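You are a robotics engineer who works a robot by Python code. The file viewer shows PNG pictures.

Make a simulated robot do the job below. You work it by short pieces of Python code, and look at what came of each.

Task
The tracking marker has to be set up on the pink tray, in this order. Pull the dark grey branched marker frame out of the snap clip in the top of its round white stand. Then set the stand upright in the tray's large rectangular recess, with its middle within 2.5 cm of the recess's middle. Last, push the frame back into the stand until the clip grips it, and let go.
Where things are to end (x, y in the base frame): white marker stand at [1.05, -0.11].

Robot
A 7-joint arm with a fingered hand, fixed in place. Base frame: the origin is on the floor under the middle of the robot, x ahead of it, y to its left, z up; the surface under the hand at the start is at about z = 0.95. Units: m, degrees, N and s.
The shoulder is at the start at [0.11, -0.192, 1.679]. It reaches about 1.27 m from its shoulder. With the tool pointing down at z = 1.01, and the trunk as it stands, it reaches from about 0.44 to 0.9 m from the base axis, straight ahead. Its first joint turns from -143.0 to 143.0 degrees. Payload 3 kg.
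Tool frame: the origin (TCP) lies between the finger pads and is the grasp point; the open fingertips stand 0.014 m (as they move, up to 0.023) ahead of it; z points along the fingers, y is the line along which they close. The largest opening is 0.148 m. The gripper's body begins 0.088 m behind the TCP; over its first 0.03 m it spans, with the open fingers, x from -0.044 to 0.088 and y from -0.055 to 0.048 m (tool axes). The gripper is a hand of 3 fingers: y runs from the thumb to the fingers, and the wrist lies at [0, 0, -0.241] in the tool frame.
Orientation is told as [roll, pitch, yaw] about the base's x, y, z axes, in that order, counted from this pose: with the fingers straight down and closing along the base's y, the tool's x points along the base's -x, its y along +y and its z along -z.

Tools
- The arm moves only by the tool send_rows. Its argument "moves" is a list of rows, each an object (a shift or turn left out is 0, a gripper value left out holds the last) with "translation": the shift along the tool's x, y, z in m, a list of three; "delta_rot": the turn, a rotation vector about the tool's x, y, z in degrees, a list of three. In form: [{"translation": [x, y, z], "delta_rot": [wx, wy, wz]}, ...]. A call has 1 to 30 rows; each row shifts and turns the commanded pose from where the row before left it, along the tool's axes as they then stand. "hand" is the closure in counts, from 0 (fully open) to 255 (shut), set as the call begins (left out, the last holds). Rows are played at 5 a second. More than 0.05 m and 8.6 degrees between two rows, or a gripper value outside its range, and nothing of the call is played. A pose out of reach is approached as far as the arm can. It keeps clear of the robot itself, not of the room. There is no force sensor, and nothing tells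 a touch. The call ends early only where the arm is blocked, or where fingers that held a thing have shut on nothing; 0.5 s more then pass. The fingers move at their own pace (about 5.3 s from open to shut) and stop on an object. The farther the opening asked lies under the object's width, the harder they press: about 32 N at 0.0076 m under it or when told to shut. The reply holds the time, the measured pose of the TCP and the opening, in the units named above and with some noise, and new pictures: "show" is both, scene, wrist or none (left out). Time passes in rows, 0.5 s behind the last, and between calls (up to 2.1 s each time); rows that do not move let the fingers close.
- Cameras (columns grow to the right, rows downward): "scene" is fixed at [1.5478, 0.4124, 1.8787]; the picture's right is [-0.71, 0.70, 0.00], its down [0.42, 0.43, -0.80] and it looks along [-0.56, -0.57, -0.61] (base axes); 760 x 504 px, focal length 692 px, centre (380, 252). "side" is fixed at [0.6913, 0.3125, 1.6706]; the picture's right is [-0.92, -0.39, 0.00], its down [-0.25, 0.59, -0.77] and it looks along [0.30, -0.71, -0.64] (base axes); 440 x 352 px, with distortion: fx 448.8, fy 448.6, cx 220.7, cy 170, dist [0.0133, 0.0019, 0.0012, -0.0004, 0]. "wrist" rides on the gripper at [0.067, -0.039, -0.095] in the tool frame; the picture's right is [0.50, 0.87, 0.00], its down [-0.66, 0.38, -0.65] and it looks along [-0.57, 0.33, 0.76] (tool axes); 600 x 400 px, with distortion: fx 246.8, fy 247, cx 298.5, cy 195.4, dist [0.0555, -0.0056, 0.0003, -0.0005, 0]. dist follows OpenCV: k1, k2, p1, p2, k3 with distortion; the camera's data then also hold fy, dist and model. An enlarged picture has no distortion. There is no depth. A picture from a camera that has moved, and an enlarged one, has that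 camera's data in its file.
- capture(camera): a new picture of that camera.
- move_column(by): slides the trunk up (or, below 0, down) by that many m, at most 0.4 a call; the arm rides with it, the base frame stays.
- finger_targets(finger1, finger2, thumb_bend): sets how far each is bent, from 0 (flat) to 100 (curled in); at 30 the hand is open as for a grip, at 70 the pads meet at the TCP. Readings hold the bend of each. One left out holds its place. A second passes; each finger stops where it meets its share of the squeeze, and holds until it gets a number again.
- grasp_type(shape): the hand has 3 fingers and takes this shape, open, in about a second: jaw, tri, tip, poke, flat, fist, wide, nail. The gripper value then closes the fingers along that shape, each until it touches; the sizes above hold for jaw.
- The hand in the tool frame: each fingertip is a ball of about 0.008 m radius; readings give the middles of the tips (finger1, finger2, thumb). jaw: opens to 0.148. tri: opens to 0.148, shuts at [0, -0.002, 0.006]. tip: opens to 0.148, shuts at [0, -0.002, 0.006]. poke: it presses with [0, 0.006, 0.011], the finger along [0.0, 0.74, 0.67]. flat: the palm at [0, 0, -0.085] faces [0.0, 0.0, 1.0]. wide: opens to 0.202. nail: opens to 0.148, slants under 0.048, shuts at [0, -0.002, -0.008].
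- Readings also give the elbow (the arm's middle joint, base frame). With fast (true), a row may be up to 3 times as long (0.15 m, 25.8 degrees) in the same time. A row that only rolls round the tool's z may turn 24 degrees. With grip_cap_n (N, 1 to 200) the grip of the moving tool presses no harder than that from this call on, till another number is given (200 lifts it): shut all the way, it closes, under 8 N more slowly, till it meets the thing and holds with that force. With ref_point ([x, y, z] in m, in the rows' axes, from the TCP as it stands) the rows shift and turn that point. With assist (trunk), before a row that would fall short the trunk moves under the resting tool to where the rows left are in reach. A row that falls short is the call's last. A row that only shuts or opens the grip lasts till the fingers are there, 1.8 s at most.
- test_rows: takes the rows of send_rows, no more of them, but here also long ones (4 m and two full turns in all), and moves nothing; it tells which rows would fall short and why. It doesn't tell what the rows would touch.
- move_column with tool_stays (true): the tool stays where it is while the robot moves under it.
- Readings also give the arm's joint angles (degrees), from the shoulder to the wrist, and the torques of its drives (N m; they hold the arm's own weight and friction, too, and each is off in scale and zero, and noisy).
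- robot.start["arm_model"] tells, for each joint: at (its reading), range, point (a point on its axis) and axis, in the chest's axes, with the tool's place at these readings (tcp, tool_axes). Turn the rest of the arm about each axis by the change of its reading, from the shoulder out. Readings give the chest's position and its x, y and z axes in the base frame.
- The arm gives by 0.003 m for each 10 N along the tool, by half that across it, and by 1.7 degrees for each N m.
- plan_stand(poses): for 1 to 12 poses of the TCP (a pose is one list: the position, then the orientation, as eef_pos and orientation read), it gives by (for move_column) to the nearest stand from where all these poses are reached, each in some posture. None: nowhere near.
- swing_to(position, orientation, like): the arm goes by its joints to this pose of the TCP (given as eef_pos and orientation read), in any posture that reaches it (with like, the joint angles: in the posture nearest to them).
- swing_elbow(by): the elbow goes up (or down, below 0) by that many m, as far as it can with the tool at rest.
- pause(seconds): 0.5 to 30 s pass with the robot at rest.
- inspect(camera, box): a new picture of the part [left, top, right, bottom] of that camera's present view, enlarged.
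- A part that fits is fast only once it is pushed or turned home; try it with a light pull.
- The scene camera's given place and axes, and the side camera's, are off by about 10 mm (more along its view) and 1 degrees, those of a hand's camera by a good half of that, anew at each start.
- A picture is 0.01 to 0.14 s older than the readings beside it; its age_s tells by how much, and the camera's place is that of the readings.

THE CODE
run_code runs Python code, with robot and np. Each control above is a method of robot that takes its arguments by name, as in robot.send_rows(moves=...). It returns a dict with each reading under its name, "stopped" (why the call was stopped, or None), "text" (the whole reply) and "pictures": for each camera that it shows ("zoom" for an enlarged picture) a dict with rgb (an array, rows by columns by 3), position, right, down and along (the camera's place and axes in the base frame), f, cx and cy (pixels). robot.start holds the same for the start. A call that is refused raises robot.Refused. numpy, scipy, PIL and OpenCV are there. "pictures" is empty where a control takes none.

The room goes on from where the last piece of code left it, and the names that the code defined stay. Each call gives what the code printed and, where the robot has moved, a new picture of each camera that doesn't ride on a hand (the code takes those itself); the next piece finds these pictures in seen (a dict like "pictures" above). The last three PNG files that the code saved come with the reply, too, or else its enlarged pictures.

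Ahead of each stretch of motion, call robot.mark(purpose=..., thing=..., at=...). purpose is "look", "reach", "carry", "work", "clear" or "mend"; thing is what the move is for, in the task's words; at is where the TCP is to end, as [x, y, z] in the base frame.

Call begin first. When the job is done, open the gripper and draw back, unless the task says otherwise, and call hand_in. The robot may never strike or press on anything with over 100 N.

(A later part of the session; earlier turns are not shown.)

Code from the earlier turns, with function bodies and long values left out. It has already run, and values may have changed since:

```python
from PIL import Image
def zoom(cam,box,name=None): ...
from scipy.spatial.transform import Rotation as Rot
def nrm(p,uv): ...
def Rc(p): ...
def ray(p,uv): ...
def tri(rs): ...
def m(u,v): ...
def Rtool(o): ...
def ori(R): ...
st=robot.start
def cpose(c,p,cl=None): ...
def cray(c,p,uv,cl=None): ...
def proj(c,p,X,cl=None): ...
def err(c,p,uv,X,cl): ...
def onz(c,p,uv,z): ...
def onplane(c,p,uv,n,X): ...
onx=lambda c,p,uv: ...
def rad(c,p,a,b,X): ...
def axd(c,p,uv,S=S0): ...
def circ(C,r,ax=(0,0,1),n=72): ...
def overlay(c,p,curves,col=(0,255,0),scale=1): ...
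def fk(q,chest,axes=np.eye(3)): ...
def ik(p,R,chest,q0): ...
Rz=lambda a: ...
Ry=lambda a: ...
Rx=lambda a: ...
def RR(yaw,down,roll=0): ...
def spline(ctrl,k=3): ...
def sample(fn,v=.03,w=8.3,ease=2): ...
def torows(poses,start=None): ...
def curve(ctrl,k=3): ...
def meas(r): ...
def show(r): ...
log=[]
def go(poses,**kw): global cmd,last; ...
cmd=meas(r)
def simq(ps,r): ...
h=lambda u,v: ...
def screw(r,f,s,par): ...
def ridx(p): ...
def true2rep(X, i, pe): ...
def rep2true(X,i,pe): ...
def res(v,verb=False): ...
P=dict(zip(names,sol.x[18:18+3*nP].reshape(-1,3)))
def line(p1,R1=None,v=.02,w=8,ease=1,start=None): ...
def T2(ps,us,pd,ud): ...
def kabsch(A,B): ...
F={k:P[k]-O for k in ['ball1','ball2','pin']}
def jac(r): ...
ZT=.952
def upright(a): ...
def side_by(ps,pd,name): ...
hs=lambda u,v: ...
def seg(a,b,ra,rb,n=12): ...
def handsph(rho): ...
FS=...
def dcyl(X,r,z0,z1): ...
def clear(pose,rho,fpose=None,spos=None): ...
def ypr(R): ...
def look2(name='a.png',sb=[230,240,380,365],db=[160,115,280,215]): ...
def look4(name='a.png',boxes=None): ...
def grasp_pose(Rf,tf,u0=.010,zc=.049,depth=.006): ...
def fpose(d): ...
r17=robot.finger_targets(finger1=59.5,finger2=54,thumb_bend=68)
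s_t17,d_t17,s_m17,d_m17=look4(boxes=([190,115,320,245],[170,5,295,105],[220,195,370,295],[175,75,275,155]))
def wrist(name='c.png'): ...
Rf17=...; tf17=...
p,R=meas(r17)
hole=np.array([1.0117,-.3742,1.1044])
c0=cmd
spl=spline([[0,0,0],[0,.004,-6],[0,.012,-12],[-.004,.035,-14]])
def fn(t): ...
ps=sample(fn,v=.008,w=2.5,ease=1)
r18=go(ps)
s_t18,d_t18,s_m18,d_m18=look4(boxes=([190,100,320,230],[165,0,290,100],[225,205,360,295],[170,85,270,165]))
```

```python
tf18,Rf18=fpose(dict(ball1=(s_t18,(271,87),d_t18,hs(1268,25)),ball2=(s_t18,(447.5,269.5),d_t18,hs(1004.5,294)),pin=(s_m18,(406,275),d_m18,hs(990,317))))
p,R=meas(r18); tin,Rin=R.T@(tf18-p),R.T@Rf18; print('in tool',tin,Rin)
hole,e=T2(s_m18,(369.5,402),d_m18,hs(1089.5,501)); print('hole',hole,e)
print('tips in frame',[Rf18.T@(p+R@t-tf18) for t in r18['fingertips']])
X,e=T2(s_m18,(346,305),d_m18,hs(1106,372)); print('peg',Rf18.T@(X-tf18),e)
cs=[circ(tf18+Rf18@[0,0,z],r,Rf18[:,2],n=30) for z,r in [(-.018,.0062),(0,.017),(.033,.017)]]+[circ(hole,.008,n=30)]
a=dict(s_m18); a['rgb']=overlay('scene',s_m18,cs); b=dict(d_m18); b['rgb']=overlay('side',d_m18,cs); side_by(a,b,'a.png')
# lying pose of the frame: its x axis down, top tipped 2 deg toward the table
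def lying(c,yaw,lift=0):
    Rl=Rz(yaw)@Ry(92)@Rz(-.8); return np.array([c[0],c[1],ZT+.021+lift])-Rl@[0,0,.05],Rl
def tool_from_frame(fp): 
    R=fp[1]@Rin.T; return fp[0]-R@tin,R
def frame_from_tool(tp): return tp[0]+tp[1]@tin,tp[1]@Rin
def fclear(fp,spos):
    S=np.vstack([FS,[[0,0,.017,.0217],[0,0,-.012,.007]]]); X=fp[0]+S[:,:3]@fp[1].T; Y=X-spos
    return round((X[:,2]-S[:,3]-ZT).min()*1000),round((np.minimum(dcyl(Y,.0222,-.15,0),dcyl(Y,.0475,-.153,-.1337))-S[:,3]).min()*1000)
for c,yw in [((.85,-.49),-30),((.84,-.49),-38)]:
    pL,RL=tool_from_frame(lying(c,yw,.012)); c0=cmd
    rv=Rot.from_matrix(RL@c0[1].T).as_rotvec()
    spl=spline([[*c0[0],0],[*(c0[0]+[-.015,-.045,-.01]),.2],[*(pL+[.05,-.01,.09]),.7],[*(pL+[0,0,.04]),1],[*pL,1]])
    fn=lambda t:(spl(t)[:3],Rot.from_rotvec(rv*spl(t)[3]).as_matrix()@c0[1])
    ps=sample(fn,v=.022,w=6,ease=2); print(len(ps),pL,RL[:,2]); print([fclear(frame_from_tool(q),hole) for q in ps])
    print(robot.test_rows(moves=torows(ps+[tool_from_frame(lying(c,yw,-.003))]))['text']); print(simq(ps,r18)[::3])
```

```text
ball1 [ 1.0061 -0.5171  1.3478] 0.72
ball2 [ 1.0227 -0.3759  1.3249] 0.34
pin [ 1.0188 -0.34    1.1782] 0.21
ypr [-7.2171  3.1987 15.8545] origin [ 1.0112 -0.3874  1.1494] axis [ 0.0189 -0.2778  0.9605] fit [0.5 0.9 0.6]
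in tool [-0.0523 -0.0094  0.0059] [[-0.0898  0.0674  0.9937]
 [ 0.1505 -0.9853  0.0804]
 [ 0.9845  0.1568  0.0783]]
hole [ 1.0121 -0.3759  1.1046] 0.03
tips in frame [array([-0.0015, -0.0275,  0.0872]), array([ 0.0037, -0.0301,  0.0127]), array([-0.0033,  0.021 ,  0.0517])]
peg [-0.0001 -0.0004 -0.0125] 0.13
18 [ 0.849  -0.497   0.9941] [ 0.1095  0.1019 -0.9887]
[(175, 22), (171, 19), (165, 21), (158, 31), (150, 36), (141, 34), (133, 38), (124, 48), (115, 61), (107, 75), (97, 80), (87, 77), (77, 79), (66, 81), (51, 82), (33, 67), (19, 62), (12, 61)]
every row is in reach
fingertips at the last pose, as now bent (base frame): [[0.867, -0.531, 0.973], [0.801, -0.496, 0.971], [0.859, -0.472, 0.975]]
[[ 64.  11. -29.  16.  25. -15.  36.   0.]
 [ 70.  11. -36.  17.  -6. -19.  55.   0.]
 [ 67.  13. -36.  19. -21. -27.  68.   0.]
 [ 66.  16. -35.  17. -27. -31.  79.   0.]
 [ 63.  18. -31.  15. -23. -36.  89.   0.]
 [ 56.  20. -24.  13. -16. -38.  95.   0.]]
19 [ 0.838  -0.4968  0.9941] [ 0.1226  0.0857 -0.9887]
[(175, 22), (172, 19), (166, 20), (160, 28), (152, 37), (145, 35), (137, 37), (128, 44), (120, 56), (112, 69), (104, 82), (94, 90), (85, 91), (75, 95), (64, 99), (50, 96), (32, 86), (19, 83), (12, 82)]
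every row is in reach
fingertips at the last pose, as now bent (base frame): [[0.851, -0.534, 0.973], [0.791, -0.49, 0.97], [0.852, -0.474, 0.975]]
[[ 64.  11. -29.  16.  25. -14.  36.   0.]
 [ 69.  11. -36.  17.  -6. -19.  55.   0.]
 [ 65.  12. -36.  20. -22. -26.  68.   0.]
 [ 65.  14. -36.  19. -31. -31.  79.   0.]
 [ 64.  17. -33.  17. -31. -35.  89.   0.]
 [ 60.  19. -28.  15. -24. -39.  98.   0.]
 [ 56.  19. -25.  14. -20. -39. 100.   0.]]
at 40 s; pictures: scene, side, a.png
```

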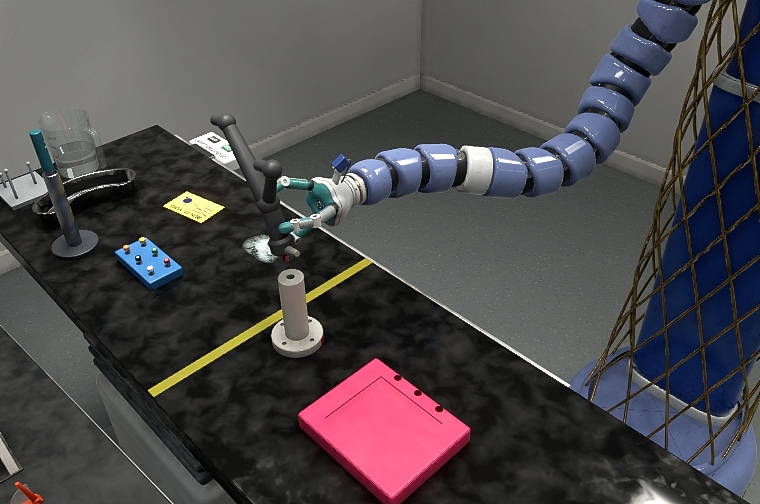

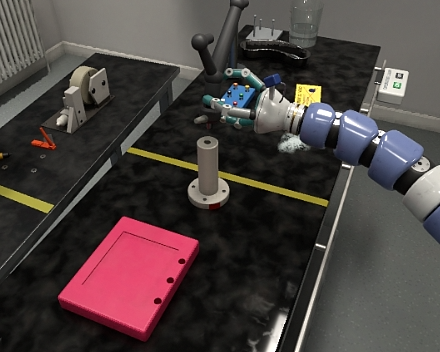

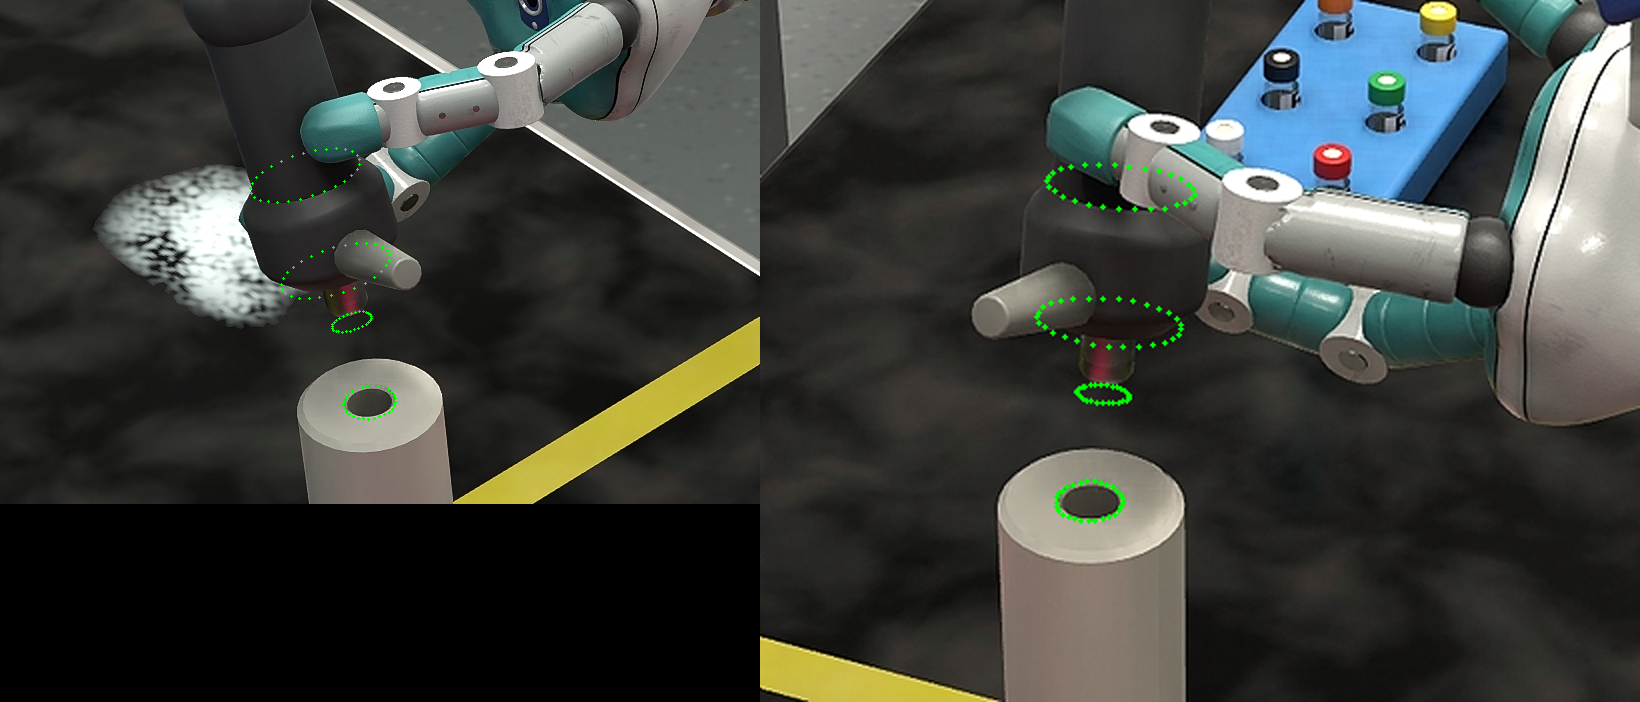

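```python
cL,yL=(.85,-.49),-31
pL,RL=tool_from_frame(lying(cL,yL,.012)); c0=cmd
rv=Rot.from_matrix(RL@c0[1].T).as_rotvec()
spl=spline([[*c0[0],0],[*(c0[0]+[-.015,-.045,-.006]),.2],[*(pL+[.05,-.01,.09]),.7],[*(pL+[0,0,.04]),1],[*pL,1]])
fn=lambda t:(spl(t)[:3],Rot.from_rotvec(rv*spl(t)[3]).as_matrix()@c0[1])
ps=sample(fn,v=.022,w=6,ease=2)
t=robot.test_rows(moves=torows(ps))['text']; assert 'every row' in t,t
robot.mark(purpose='carry',thing='dark grey branched marker frame',at=tool_from_frame(lying(cL,yL))[0].tolist())
r19=go(ps)
def box(c,pts,m=.03):
    p=st['pictures'][c]; uv=np.atleast_2d(proj(c,p,np.array(pts))); k=m*p['f']/np.linalg.norm(np.mean(pts,0)-p['position']); H,W=p['rgb'].shape[:2]
    return [int(max(0,uv[:,0].min()-k)),int(max(0,uv[:,1].min()-k)),int(min(W,uv[:,0].max()+k)),int(min(H,uv[:,1].max()+k))]
def lookat(pts,name='a.png',m=.03): return look2(name,box('scene',pts,m),box('side',pts,m))
def fpts(fp): return [fp[0]+fp[1]@v for v in [F['ball1'],F['ball2'],F['pin'],np.array([0,0,-.013])]]
fp19=frame_from_tool(meas(r19))
s19,d19=lookat(fpts(fp19)); print(proj('scene',s19,np.array(fpts(fp19))),proj('side',d19,np.array(fpts(fp19)))*2+[760.5,.5])
w19=wrist()
```

```text
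t 43.8 stopped None pos [ 0.8473 -0.4961  0.9976] dpos [-0.0015  0.0008  0.0035] drot [-0.25  0.02 -0.25]
 gap 0.0444 bend [52.0, 49.0, 65.0] tips [[0.0338, 0.0225, 0.008], [-0.042, 0.0218, 0.0058], [0.0001, -0.0242, 0.0098]]
 q [61.6, 23.8, -24.7, 6.0, -7.3, -32.1, 101.4] tau [-2.4, 18.5, -2.57, 4.54, 0.43, 0.3, 0.14] chest [0.0031, -0.0037, 1.4937]
[[ 75.0352 163.8139]
 [261.3175 345.8867]
 [643.7982 266.9304]
 [687.712  169.2232]] [[1120.6311  102.3523]
 [ 921.7454  347.8885]
 [1275.2287  601.466 ]
 [1491.4481  574.1919]]
at 44 s; pictures: scene, side, a.png, c.png
```

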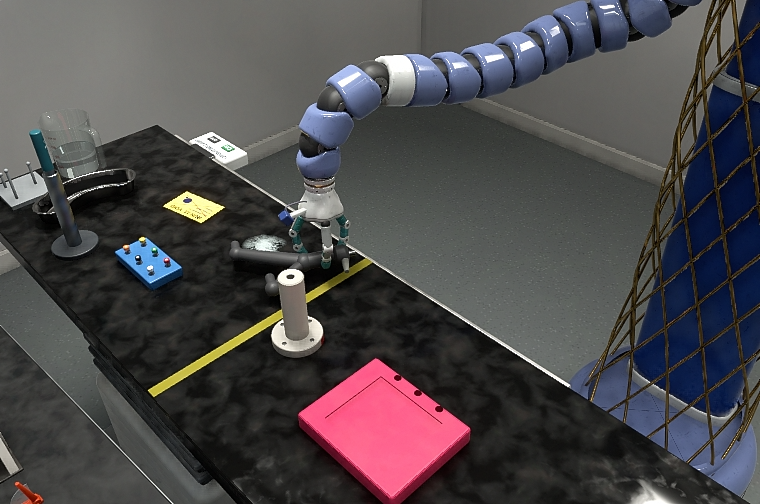

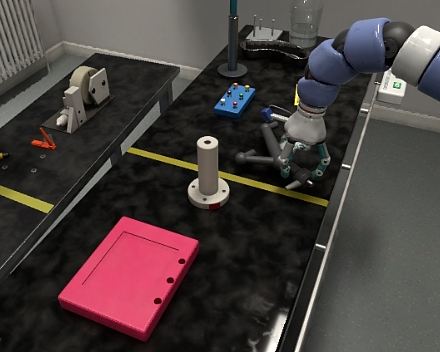

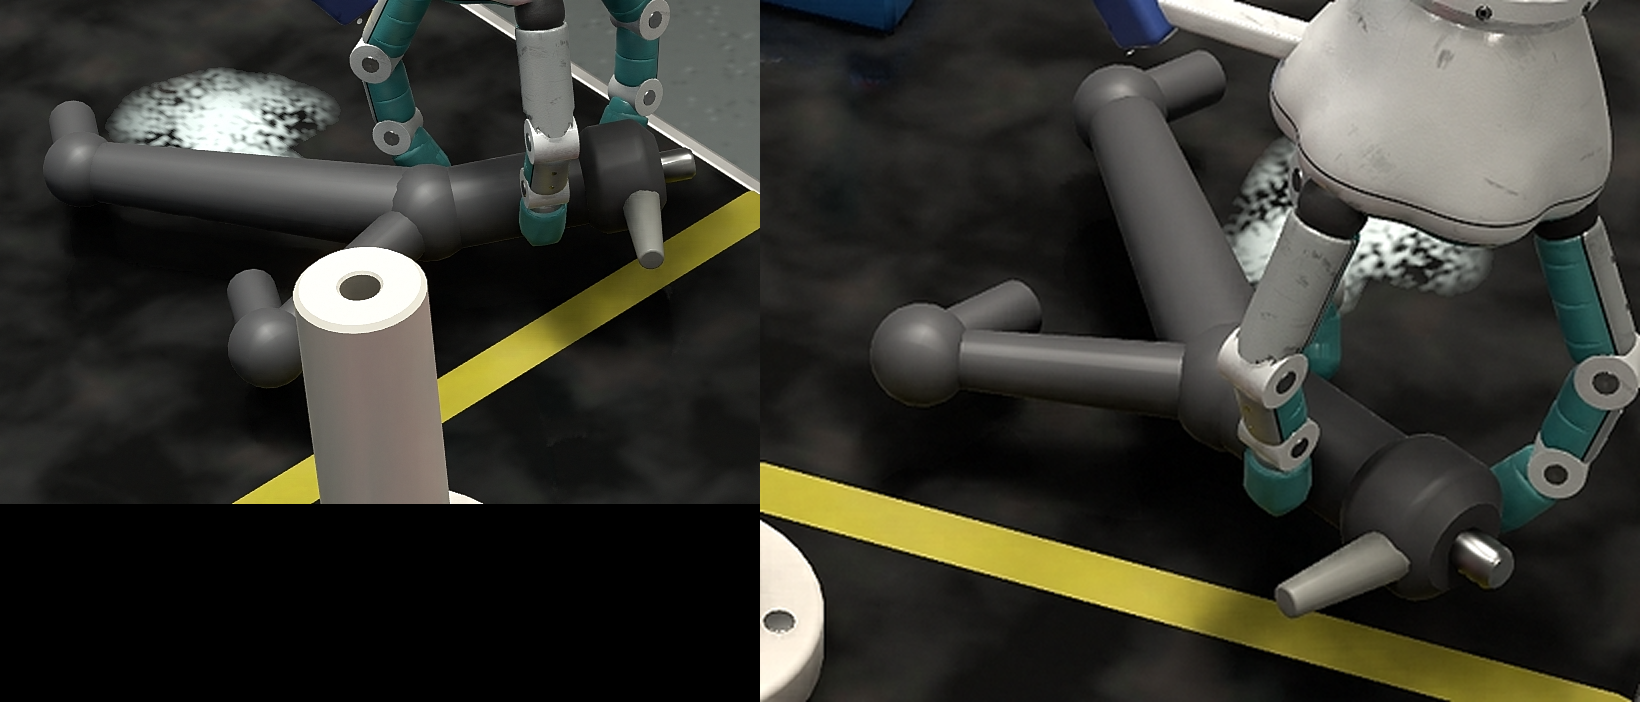

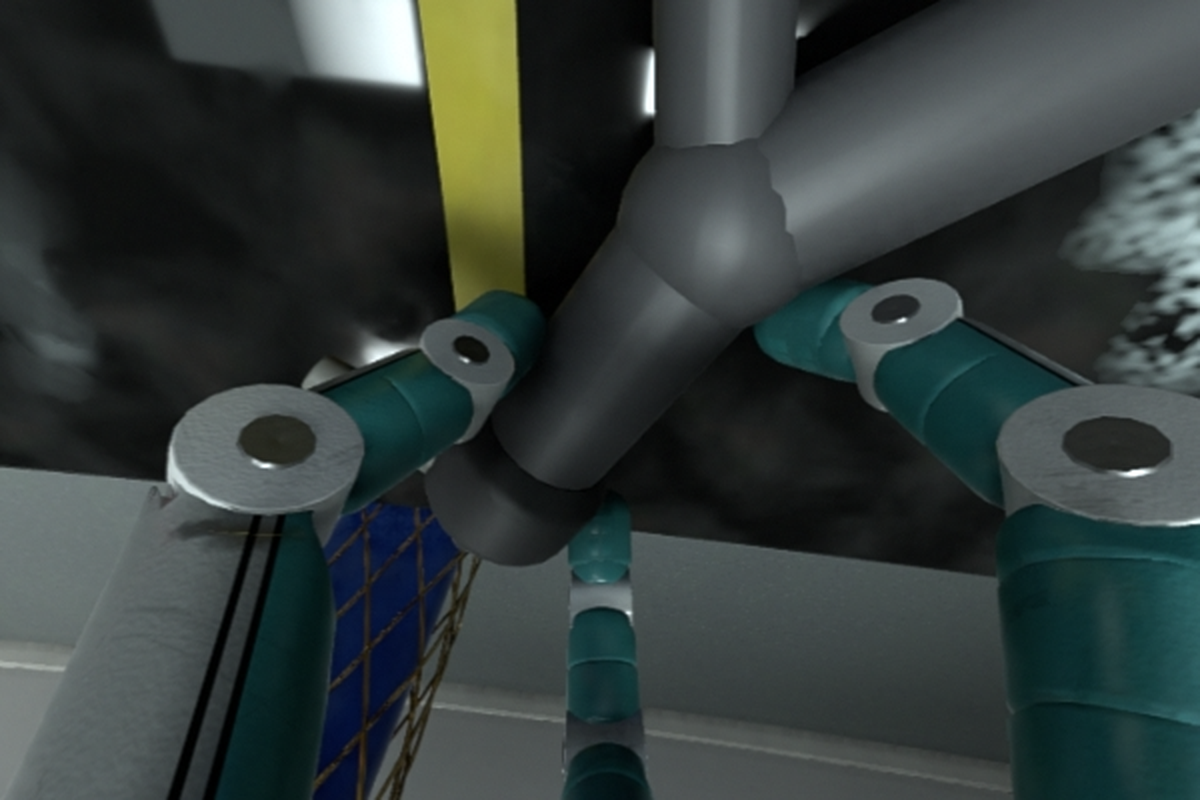

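```python
tf19,Rf19=fpose(dict(ball1=(s19,(80,169),d19,hs(1120,111)),ball2=(s19,(268.5,347),d19,hs(922,354)),pin=(s19,(651,259.5),d19,hs(1287,600))))
X,e=T2(s19,(692,163),d19,hs(1501,571)); print('peg',X,Rf19.T@(X-tf19),e)
print(fclear((tf19,Rf19),hole), (tf19+Rf19@[0,0,.05]))
```

```text
ball1 [ 0.9625 -0.6389  0.982 ] 0.02
ball2 [ 0.9766 -0.494   0.9839] 0.11
pin [ 0.8436 -0.4241  0.991 ] 0.04
ypr [ 157.341    87.3869 -172.1505] origin [ 0.8034 -0.463   0.9919] axis [ 0.8606 -0.5073 -0.0452] fit [0.5 0.9 0.4]
peg [ 0.7923 -0.4565  0.9925] [-0.     -0.0001 -0.0128] 0.08
(15, 62) [ 0.8465 -0.4883  0.9896]
at 44 s; pictures: none, as the robot has not moved
```

```python
r20=go(line(cmd[0]+[0,0,-.0165],v=.006))
robot.mark(purpose='clear',thing='dark grey branched marker frame',at=(cmd[0]+[0,0,.06]).tolist())
r21=go([cmd],hand=80)
fp21=frame_from_tool(meas(r20))
s21,d21=lookat(fpts(fp21)); print(proj('scene',s21,np.array(fpts(fp21))),proj('side',d21,np.array(fpts(fp21)))*2+[760.5,.5])
w21=wrist()
```

```text
t 44.9 stopped None pos [ 0.8466 -0.4961  0.9801] dpos [-0.0022  0.0008  0.0025] drot [-0.25  0.02 -0.15]
 gap 0.0444 bend [52.0, 49.0, 65.0] tips [[0.0338, 0.0225, 0.008], [-0.042, 0.0218, 0.0058], [0.0001, -0.0242, 0.0098]]
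 q [60.9, 23.6, -24.1, 5.6, -7.4, -31.4, 101.0] tau [-1.39, 19.11, -3.0, 4.05, 0.33, 0.32, 0.16] chest [0.0031, -0.0036, 1.4937]
t 47.1 stopped None pos [ 0.8466 -0.4963  0.9803] dpos [-0.0022  0.0006  0.0027] drot [-0.25  0.02 -0.25]
 gap 0.1092 bend [38.0, 42.0, 41.0] tips [[0.0589, 0.0339, 0.0065], [-0.0511, 0.0297, 0.0061], [0.0001, -0.0589, 0.006]]
 q [60.8, 23.6, -24.0, 5.6, -7.3, -31.5, 101.0] tau [-2.56, 16.45, -2.97, 2.93, 0.45, 0.0, 0.12] chest [0.003, -0.0036, 1.4937]
[[ 77.5569 160.6039]
 [264.6709 344.4146]
 [646.4732 264.4695]
 [689.9837 165.749 ]] [[1118.2645  106.1435]
 [ 921.9086  353.3502]
 [1272.257   607.9924]
 [1486.0257  580.4896]]
at 48 s; pictures: scene, side, a.png, c.png
```

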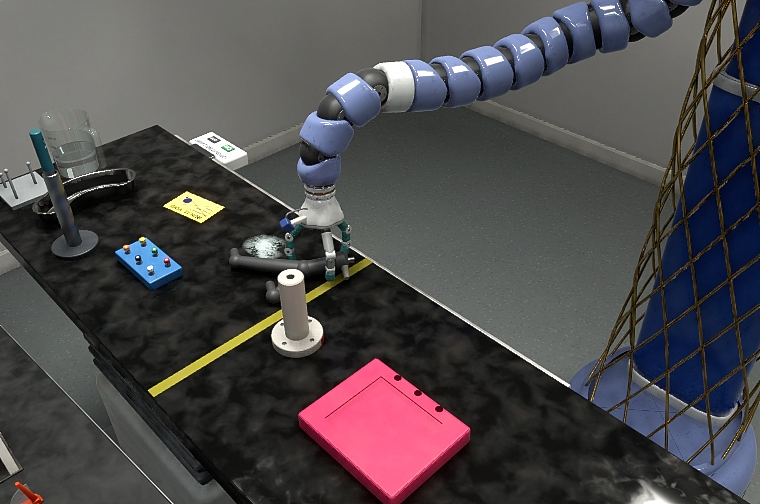

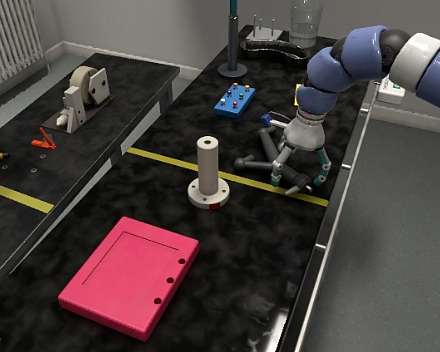

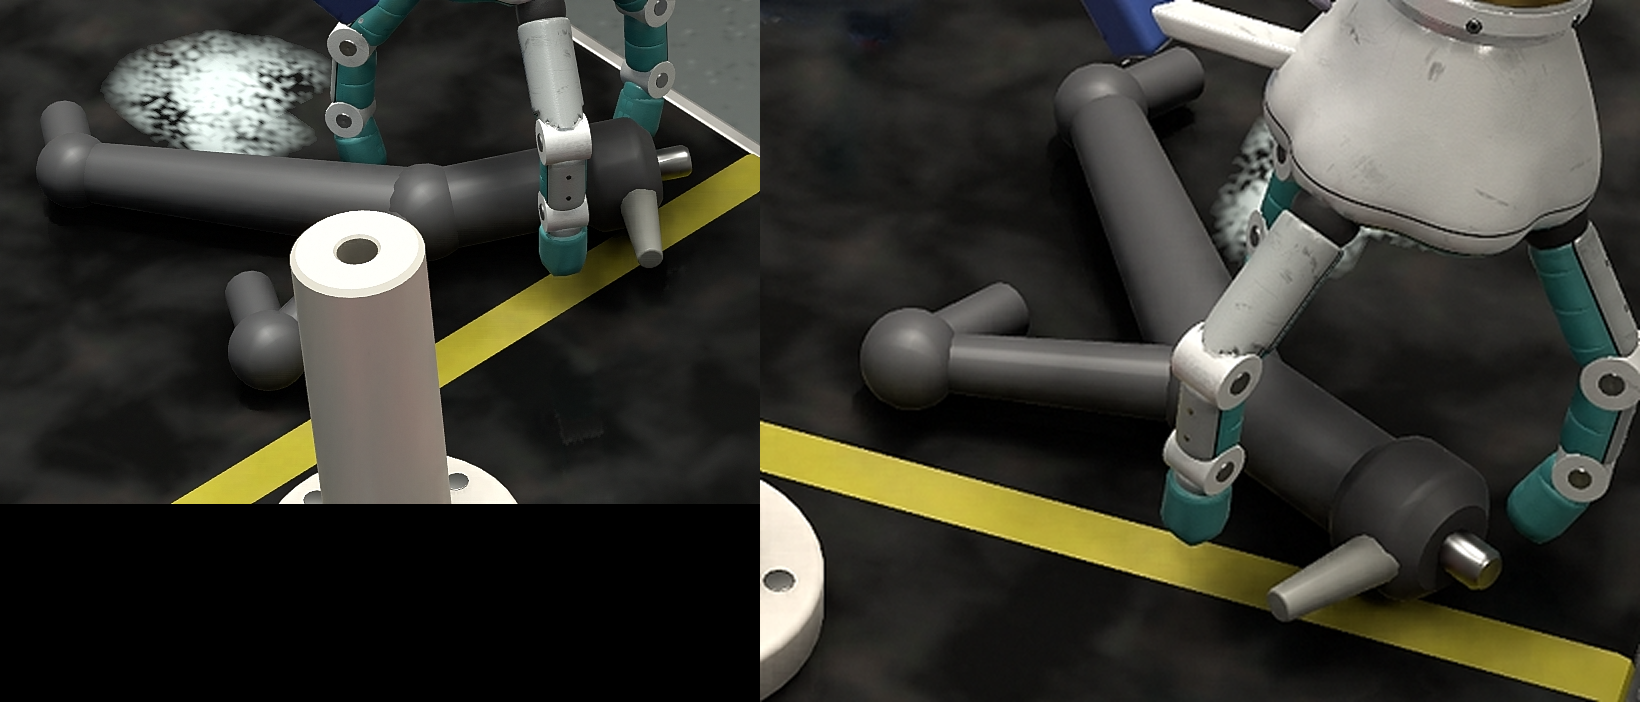

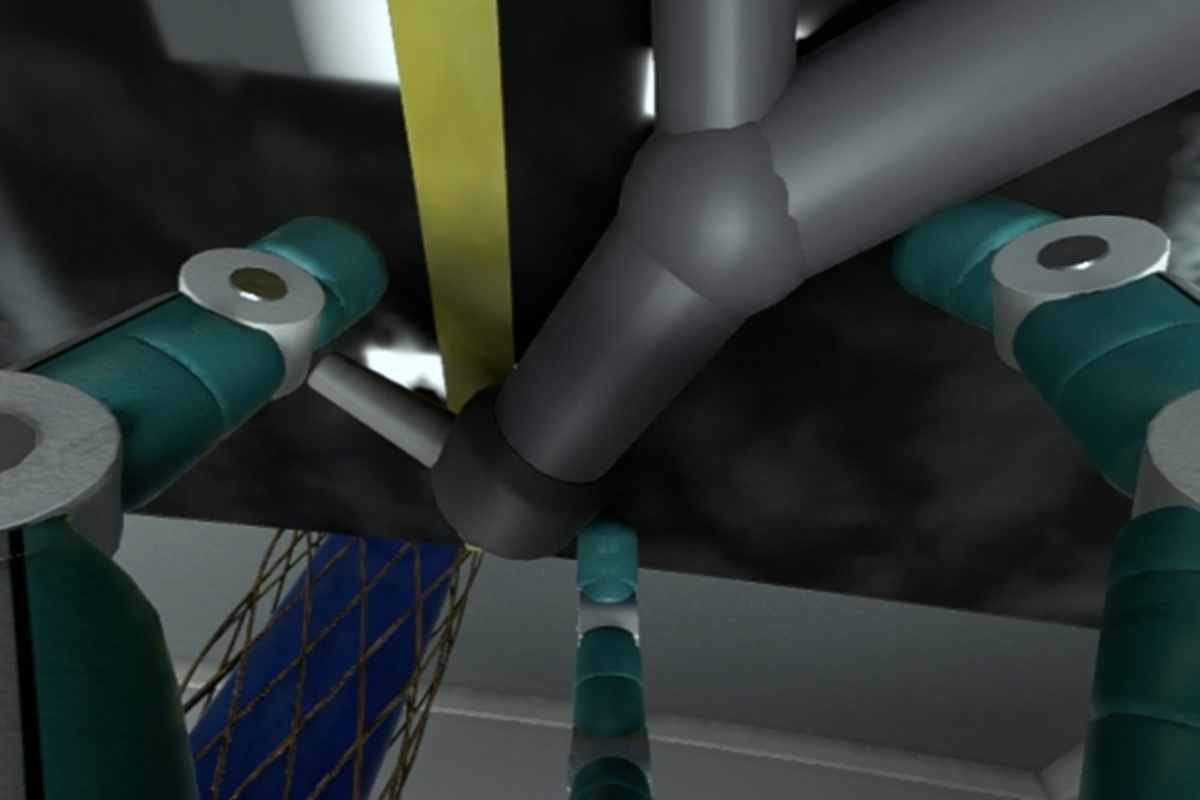

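```python
fp21=fpose(dict(ball1=(s21,(73,170),d21,hs(1102,110)),ball2=(s21,(268.5,349),d21,hs(912,358)),pin=(s21,(650.5,258),d21,hs(1279.5,604))))
X,e=T2(s21,(688,160),d21,hs(1489,573)); print('peg',X,fp21[1].T@(X-fp21[0]),e)
print(clear(meas(r21),[.068,.059,.059],fp21,hole))
aS=[-6,2,0]; RS=RR(*aS); zS=1.058
pS=np.r_[hole[:2],zS]-RS@[0,-.010,.006]; print(pS)
c0=cmd; rv=Rot.from_matrix(RS@c0[1].T).as_rotvec()
up=-c0[1][:,2]*.045+c0[1][:,1]*.003
pSc=pS+[.002,-.001,-.002]
spl=spline([[*c0[0],0],[*(c0[0]+up),0.02],[.865,-.47,1.085,.35],[.92,-.385,1.075,.85],[*(pSc-.05*RS[:,2]),1],[*pSc,1]])
fn=lambda t:(spl(t)[:3],Rot.from_rotvec(rv*spl(t)[3]).as_matrix()@c0[1])
ps=sample(fn,v=.022,w=7,ease=2); print(len(ps))
for q in ps: print(q[0],clear(q,[.066,.06,.06],fp21,hole))
print(robot.test_rows(moves=torows(ps))['text']); qq=simq(ps,r21); print(qq[::3]); print(fk(qq[-1,:7],np.array(r21['chest position']))[2])
```

```text
ball1 [ 0.9672 -0.6377  0.9657] 0.07
ball2 [ 0.9786 -0.4922  0.9673] 0.1
pin [ 0.8442 -0.4244  0.9737] 0.07
ypr [ 158.8081   87.6813 -171.6968] origin [ 0.8048 -0.4642  0.9745] axis [ 0.8696 -0.4921 -0.04  ] fit [0.6 1.  0.6]
peg [ 0.7937 -0.4579  0.975 ] [ 0.     -0.     -0.0128] 0.09
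[[0, 8, 21, 62], [162, 198, 98, 117]]
[ 1.0051 -0.3852  1.0582]
18
[ 0.848  -0.4979  0.9845] [[1, 9, 24, 67], [161, 199, 98, 118]]
[ 0.8471 -0.4986  0.9986] [[9, 11, 31, 80], [163, 200, 102, 120]]
[ 0.8481 -0.4963  1.0195] [[28, 16, 45, 99], [165, 199, 108, 124]]
[ 0.8521 -0.4897  1.0387] [[50, 20, 63, 114], [166, 194, 114, 129]]
[ 0.8577 -0.4809  1.0526] [[68, 22, 77, 121], [165, 186, 108, 134]]
[ 0.8641 -0.4712  1.0626] [[82, 24, 89, 125], [152, 175, 100, 138]]
[ 0.871  -0.4606  1.0697] [[95, 26, 100, 125], [140, 163, 92, 141]]
[ 0.8785 -0.4492  1.0743] [[107, 30, 109, 122], [126, 149, 84, 143]]
[ 0.8865 -0.4375  1.0768] [[118, 35, 118, 117], [113, 134, 76, 144]]
[ 0.8952 -0.4255  1.0775] [[128, 40, 126, 111], [99, 118, 69, 143]]
[ 0.9046 -0.4137  1.0765] [[137, 43, 135, 103], [86, 101, 62, 142]]
[ 0.9152 -0.4026  1.0739] [[142, 42, 139, 94], [73, 83, 56, 139]]
[ 0.9275 -0.3929  1.07  ] [[135, 38, 133, 84], [60, 64, 51, 133]]
[ 0.9446 -0.3859  1.0646] [[126, 42, 124, 68], [45, 44, 42, 118]]
[ 0.9651 -0.3836  1.0601] [[118, 50, 119, 56], [29, 30, 31, 99]]
[ 0.9861 -0.3843  1.0575] [[118, 59, 120, 51], [18, 15, 21, 78]]
[ 1.0001 -0.3855  1.0565] [[122, 57, 124, 52], [14, 10, 18, 64]]
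[ 1.0071 -0.3862  1.0562] [[124, 56, 127, 54], [14, 10, 18, 57]]
every row is in reach
fingertips at the last pose, as now bent (base frame): [[1.01, -0.42, 1.117], [1.006, -0.416, 1.007], [1.017, -0.328, 1.058]]
[[ 58.  24. -23.   6.  -7. -32. 102.   0.]
 [ 71.  24. -34.   5. -12. -28. 106.   0.]
 [ 70.  31. -36.  -4.  -5. -13. 116.   0.]
 [ 47.  31. -22. -12.   9.   4.  94.   0.]
 [ 45.  27. -21. -10.   8.  11.  83.   0.]
 [ 40.  24. -17.  -6.  -2.  12.  82.   0.]]
[[ 0.1089 -0.1936  1.5793]
 [ 0.209  -0.2689  1.41  ]
 [ 0.3409 -0.3403  1.3621]
 [ 0.6505 -0.3753  1.2996]
 [ 0.7184 -0.3786  1.2583]
 [ 0.7764 -0.3649  1.0745]
 [ 0.836  -0.3716  1.0731]]
at 50 s; pictures: scene, side
```

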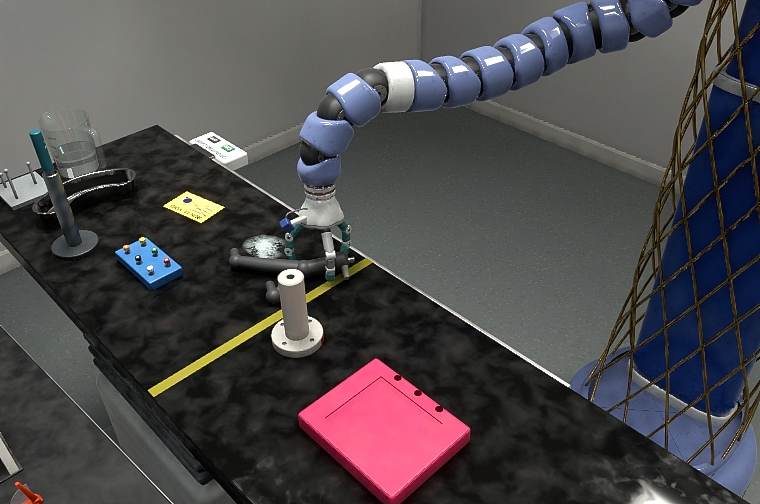

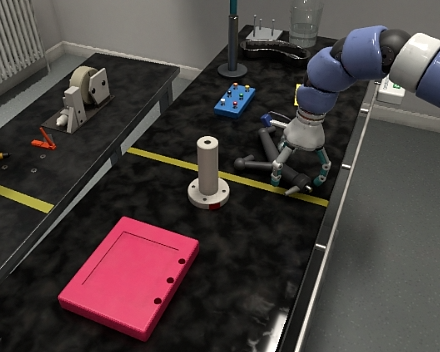

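```python
up=-c0[1][:,2]*.045+c0[1][:,1]*.007
spl=spline([[*c0[0],0],[*(c0[0]+up),0.02],[.865,-.47,1.088,.35],[.92,-.385,1.078,.85],[*(pSc-.05*RS[:,2]),1],[*pSc,1]])
ps=sample(fn,v=.022,w=7,ease=2)
t=robot.test_rows(moves=torows(ps))['text']; assert 'every row' in t,t
robot.mark(purpose='reach',thing='white marker stand',at=pS.tolist())
r22=go(ps,hand=80,grip_cap_n=18)
s22,d22=lookat([hole+[0,0,.02],hole-[0,0,.15],hole+[-.12,0,-.05]],m=.05); w22=wrist()
print(meas(r22)[1].T@(np.r_[hole[:2],zS]-meas(r22)[0]))
```

```text
t 56.5 stopped None pos [ 1.0031 -0.3854  1.0572] dpos [-0.004   0.0008  0.001 ] drot [-0.21  0.21 -0.1 ]
 gap 0.1036 bend [42.0, 42.0, 42.0] tips [[0.0504, 0.0306, 0.0061], [-0.0511, 0.0297, 0.0061], [0.0001, -0.0589, 0.006]]
 q [35.5, 9.4, -14.7, 16.1, 40.8, -6.2, 23.6] tau [-1.67, 17.02, -4.83, 4.67, 0.62, 0.22, 0.18] chest [0.0025, -0.0026, 1.4934]
[ 0.0011 -0.0104  0.0079]
at 56 s; pictures: scene, side, a.png, c.png
```

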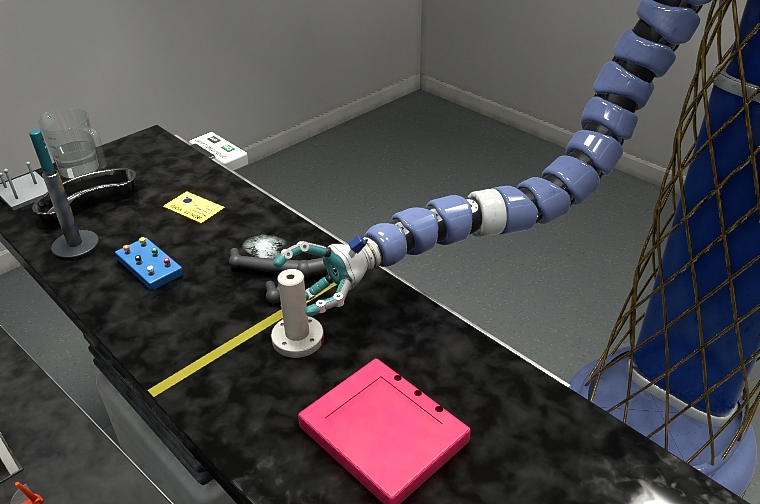

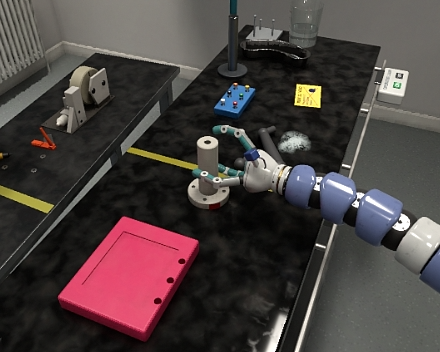

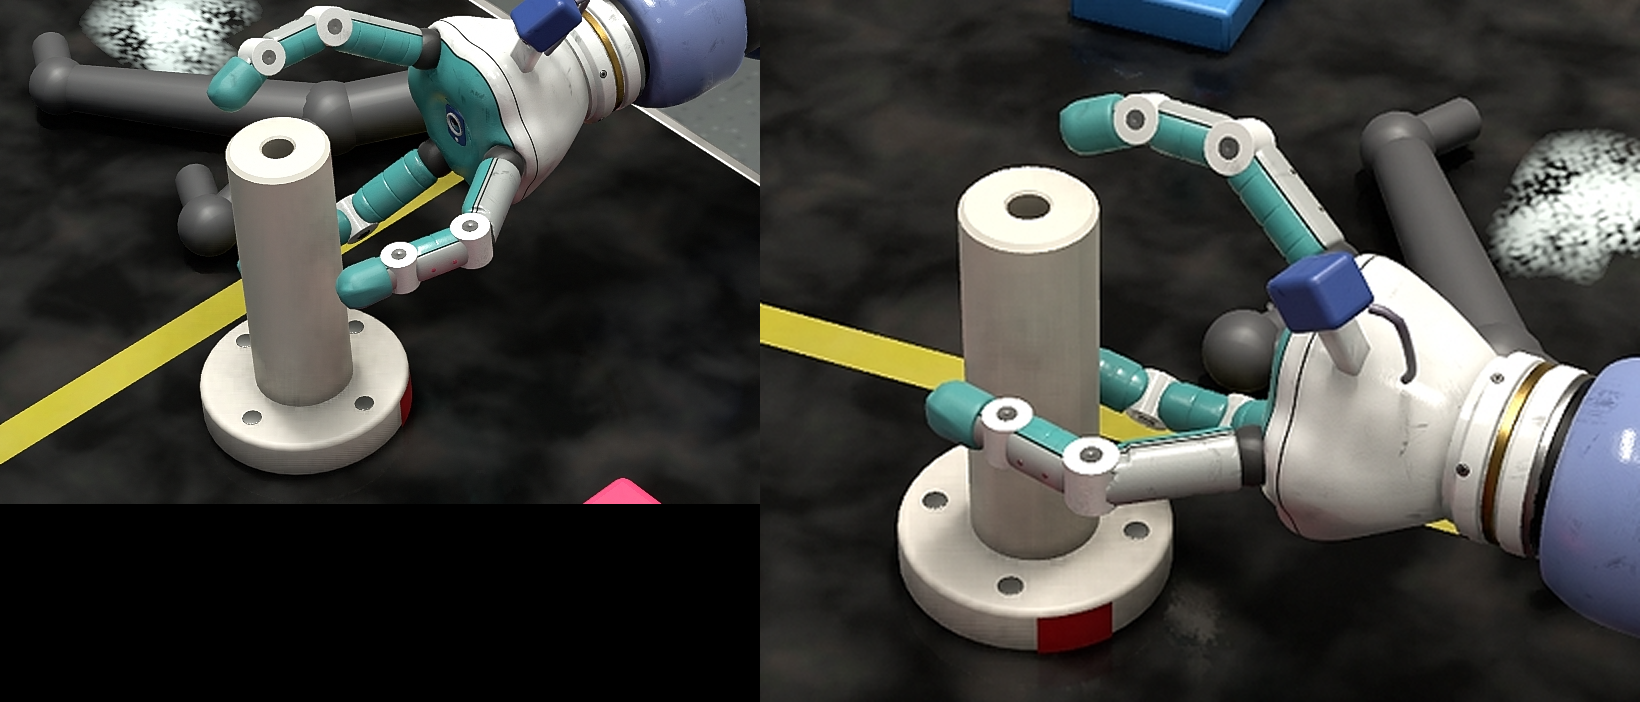

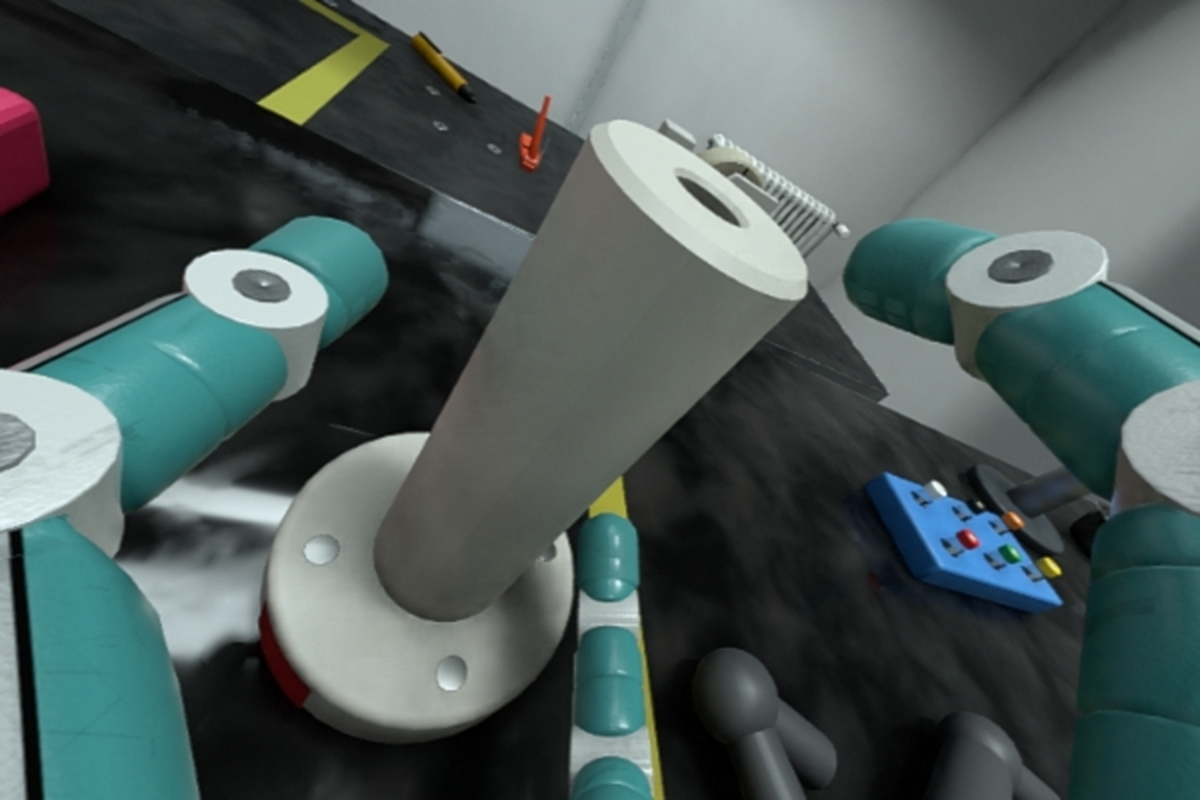

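```python
r23=robot.finger_targets(finger1=58,finger2=58,thumb_bend=61); show(r23); log.append(r23)
```

```text
t 57.8 stopped None pos [ 1.0035 -0.3858  1.0575] dpos [-0.0036  0.0004  0.0013] drot [-0.19  0.31 -0.1 ]
 gap 0.0496 bend [53.0, 53.0, 58.0] tips [[0.0335, 0.0212, 0.0068], [-0.0334, 0.0212, 0.0071], [-0.0006, -0.0339, 0.0082]]
 q [35.9, 9.5, -14.9, 16.1, 40.2, -6.3, 23.9] tau [-1.42, 17.83, -4.8, 5.38, 0.66, 1.04, 0.23] chest [0.0024, -0.0025, 1.4934]
at 58 s; pictures: scene, side
```

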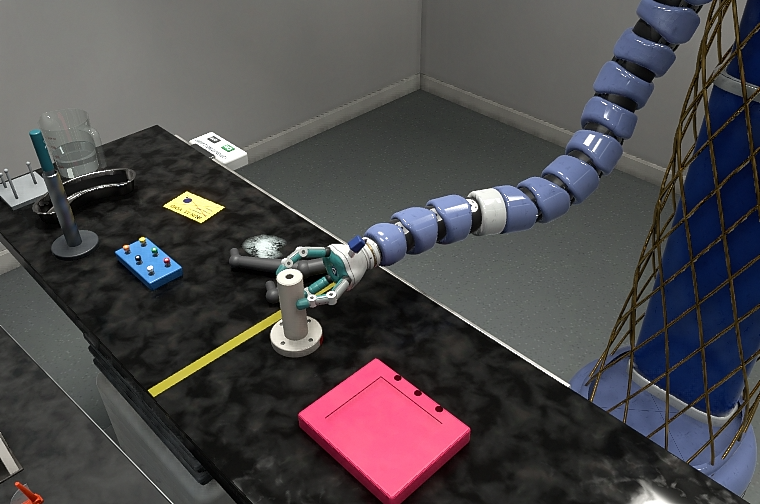

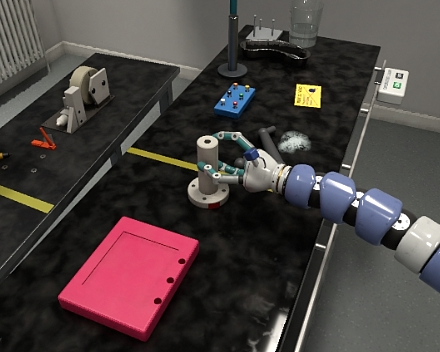

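```python
s23,d23=lookat([hole+[0,0,.02],hole-[0,0,.15],hole+[-.12,0,-.05]],m=.05); w23=wrist()
```

```text
at 58 s; pictures: a.png, c.png
```

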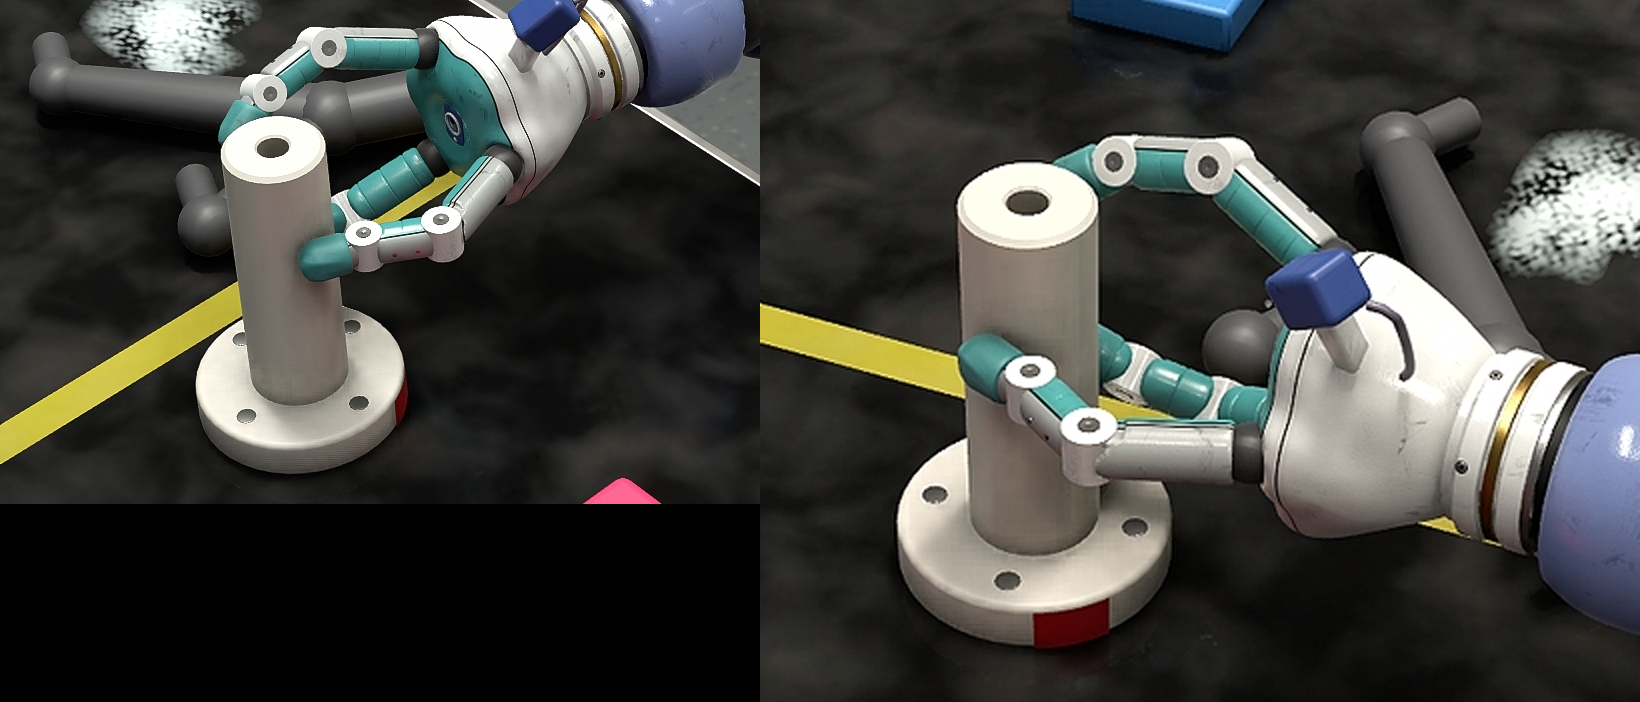

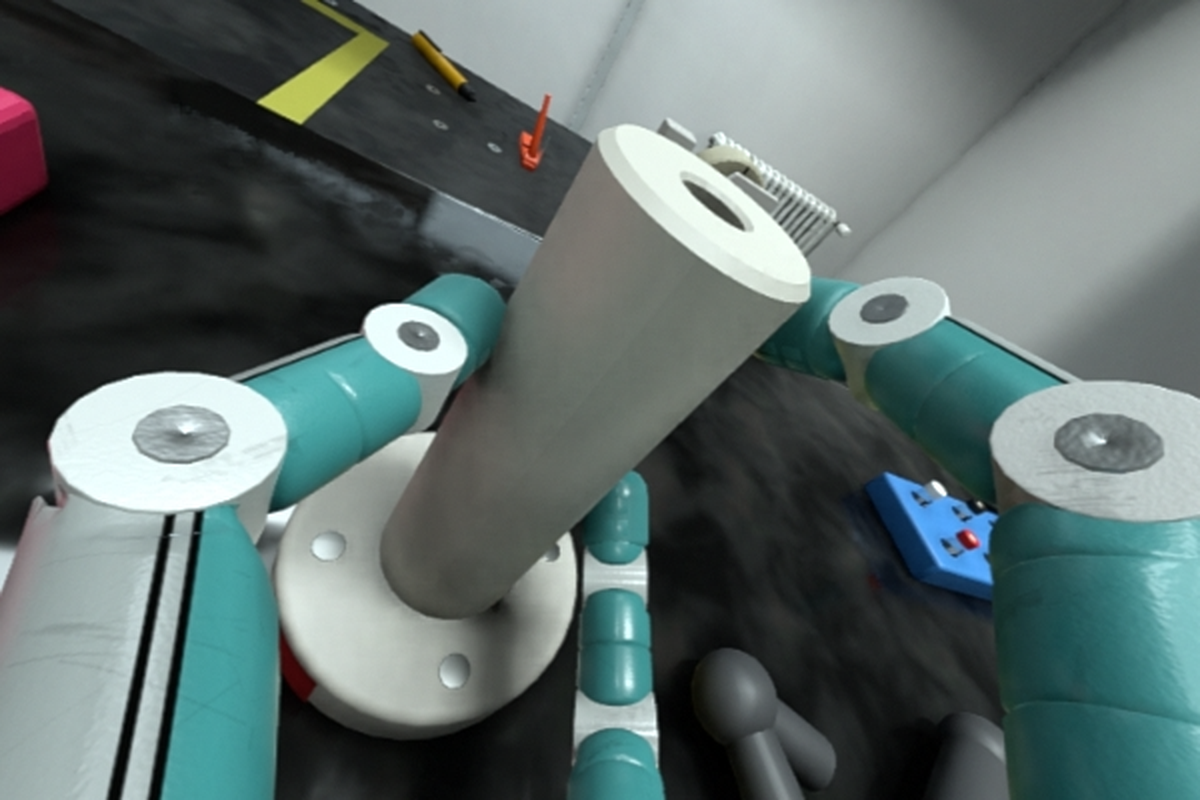

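```python
h23,e=T2(s23,(272.5,147),d23,hs(1027,201.5)); print(h23,e)
c0=cmd; rel=c0[0]-h23
REC=np.array([1.0497,-.109]); ztop=1.1046+(.985-ZT)
spl=spline([[*h23,0],[*(h23+[0,0,.06]),0],[1.022,-.33,1.175,2],[1.046,-.14,1.175,8],[*REC,1.172,9],[*REC,ztop+.009,9]])
def fn(t):
    c=spl(t); return c[:3]+Rz(c[3])@rel,Rz(c[3])@c0[1]
ps=sample(fn,v=.025,w=5,ease=3); print(len(ps)); print([(round(q[0][1],3).item(),round(q[0][2]-c0[0][2],3).item()) for q in ps])
t=robot.test_rows(moves=torows(ps))['text']; assert 'every row' in t,t
robot.mark(purpose='carry',thing='white marker stand',at=(ps[-1][0]-[0,0,.009]).tolist())
r24=go(ps)
H=np.r_[REC,ztop]
s24,d24=lookat([H+[0,0,.02],H-[0,0,.15],P['A'],P['B'],P['C'],P['D']],m=.02); w24=wrist()
```

```text
[ 1.0132 -0.378   1.1047] 0.03
17
[(-0.386, 0.006), (-0.385, 0.018), (-0.382, 0.035), (-0.37, 0.055), (-0.348, 0.064), (-0.325, 0.067), (-0.302, 0.069), (-0.278, 0.069), (-0.255, 0.07), (-0.231, 0.07), (-0.208, 0.07), (-0.184, 0.07), (-0.161, 0.069), (-0.138, 0.067), (-0.122, 0.059), (-0.118, 0.048), (-0.118, 0.042)]
t 61.8 stopped None pos [ 1.0425 -0.1168  1.0992] dpos [-0.0025  0.0012  0.0011] drot [-0.29  0.17  0.  ]
 gap 0.0493 bend [53.0, 53.0, 58.0] tips [[0.0322, 0.0208, 0.007], [-0.0334, 0.0212, 0.0071], [0.0, -0.0352, 0.0085]]
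 q [34.8, 9.4, -27.5, 12.4, 10.0, -2.3, 33.5] tau [-2.25, 19.72, -13.29, 7.75, 0.53, 2.61, 0.19] chest [0.0033, -0.0015, 1.4932]
at 62 s; pictures: scene, side, a.png, c.png
```

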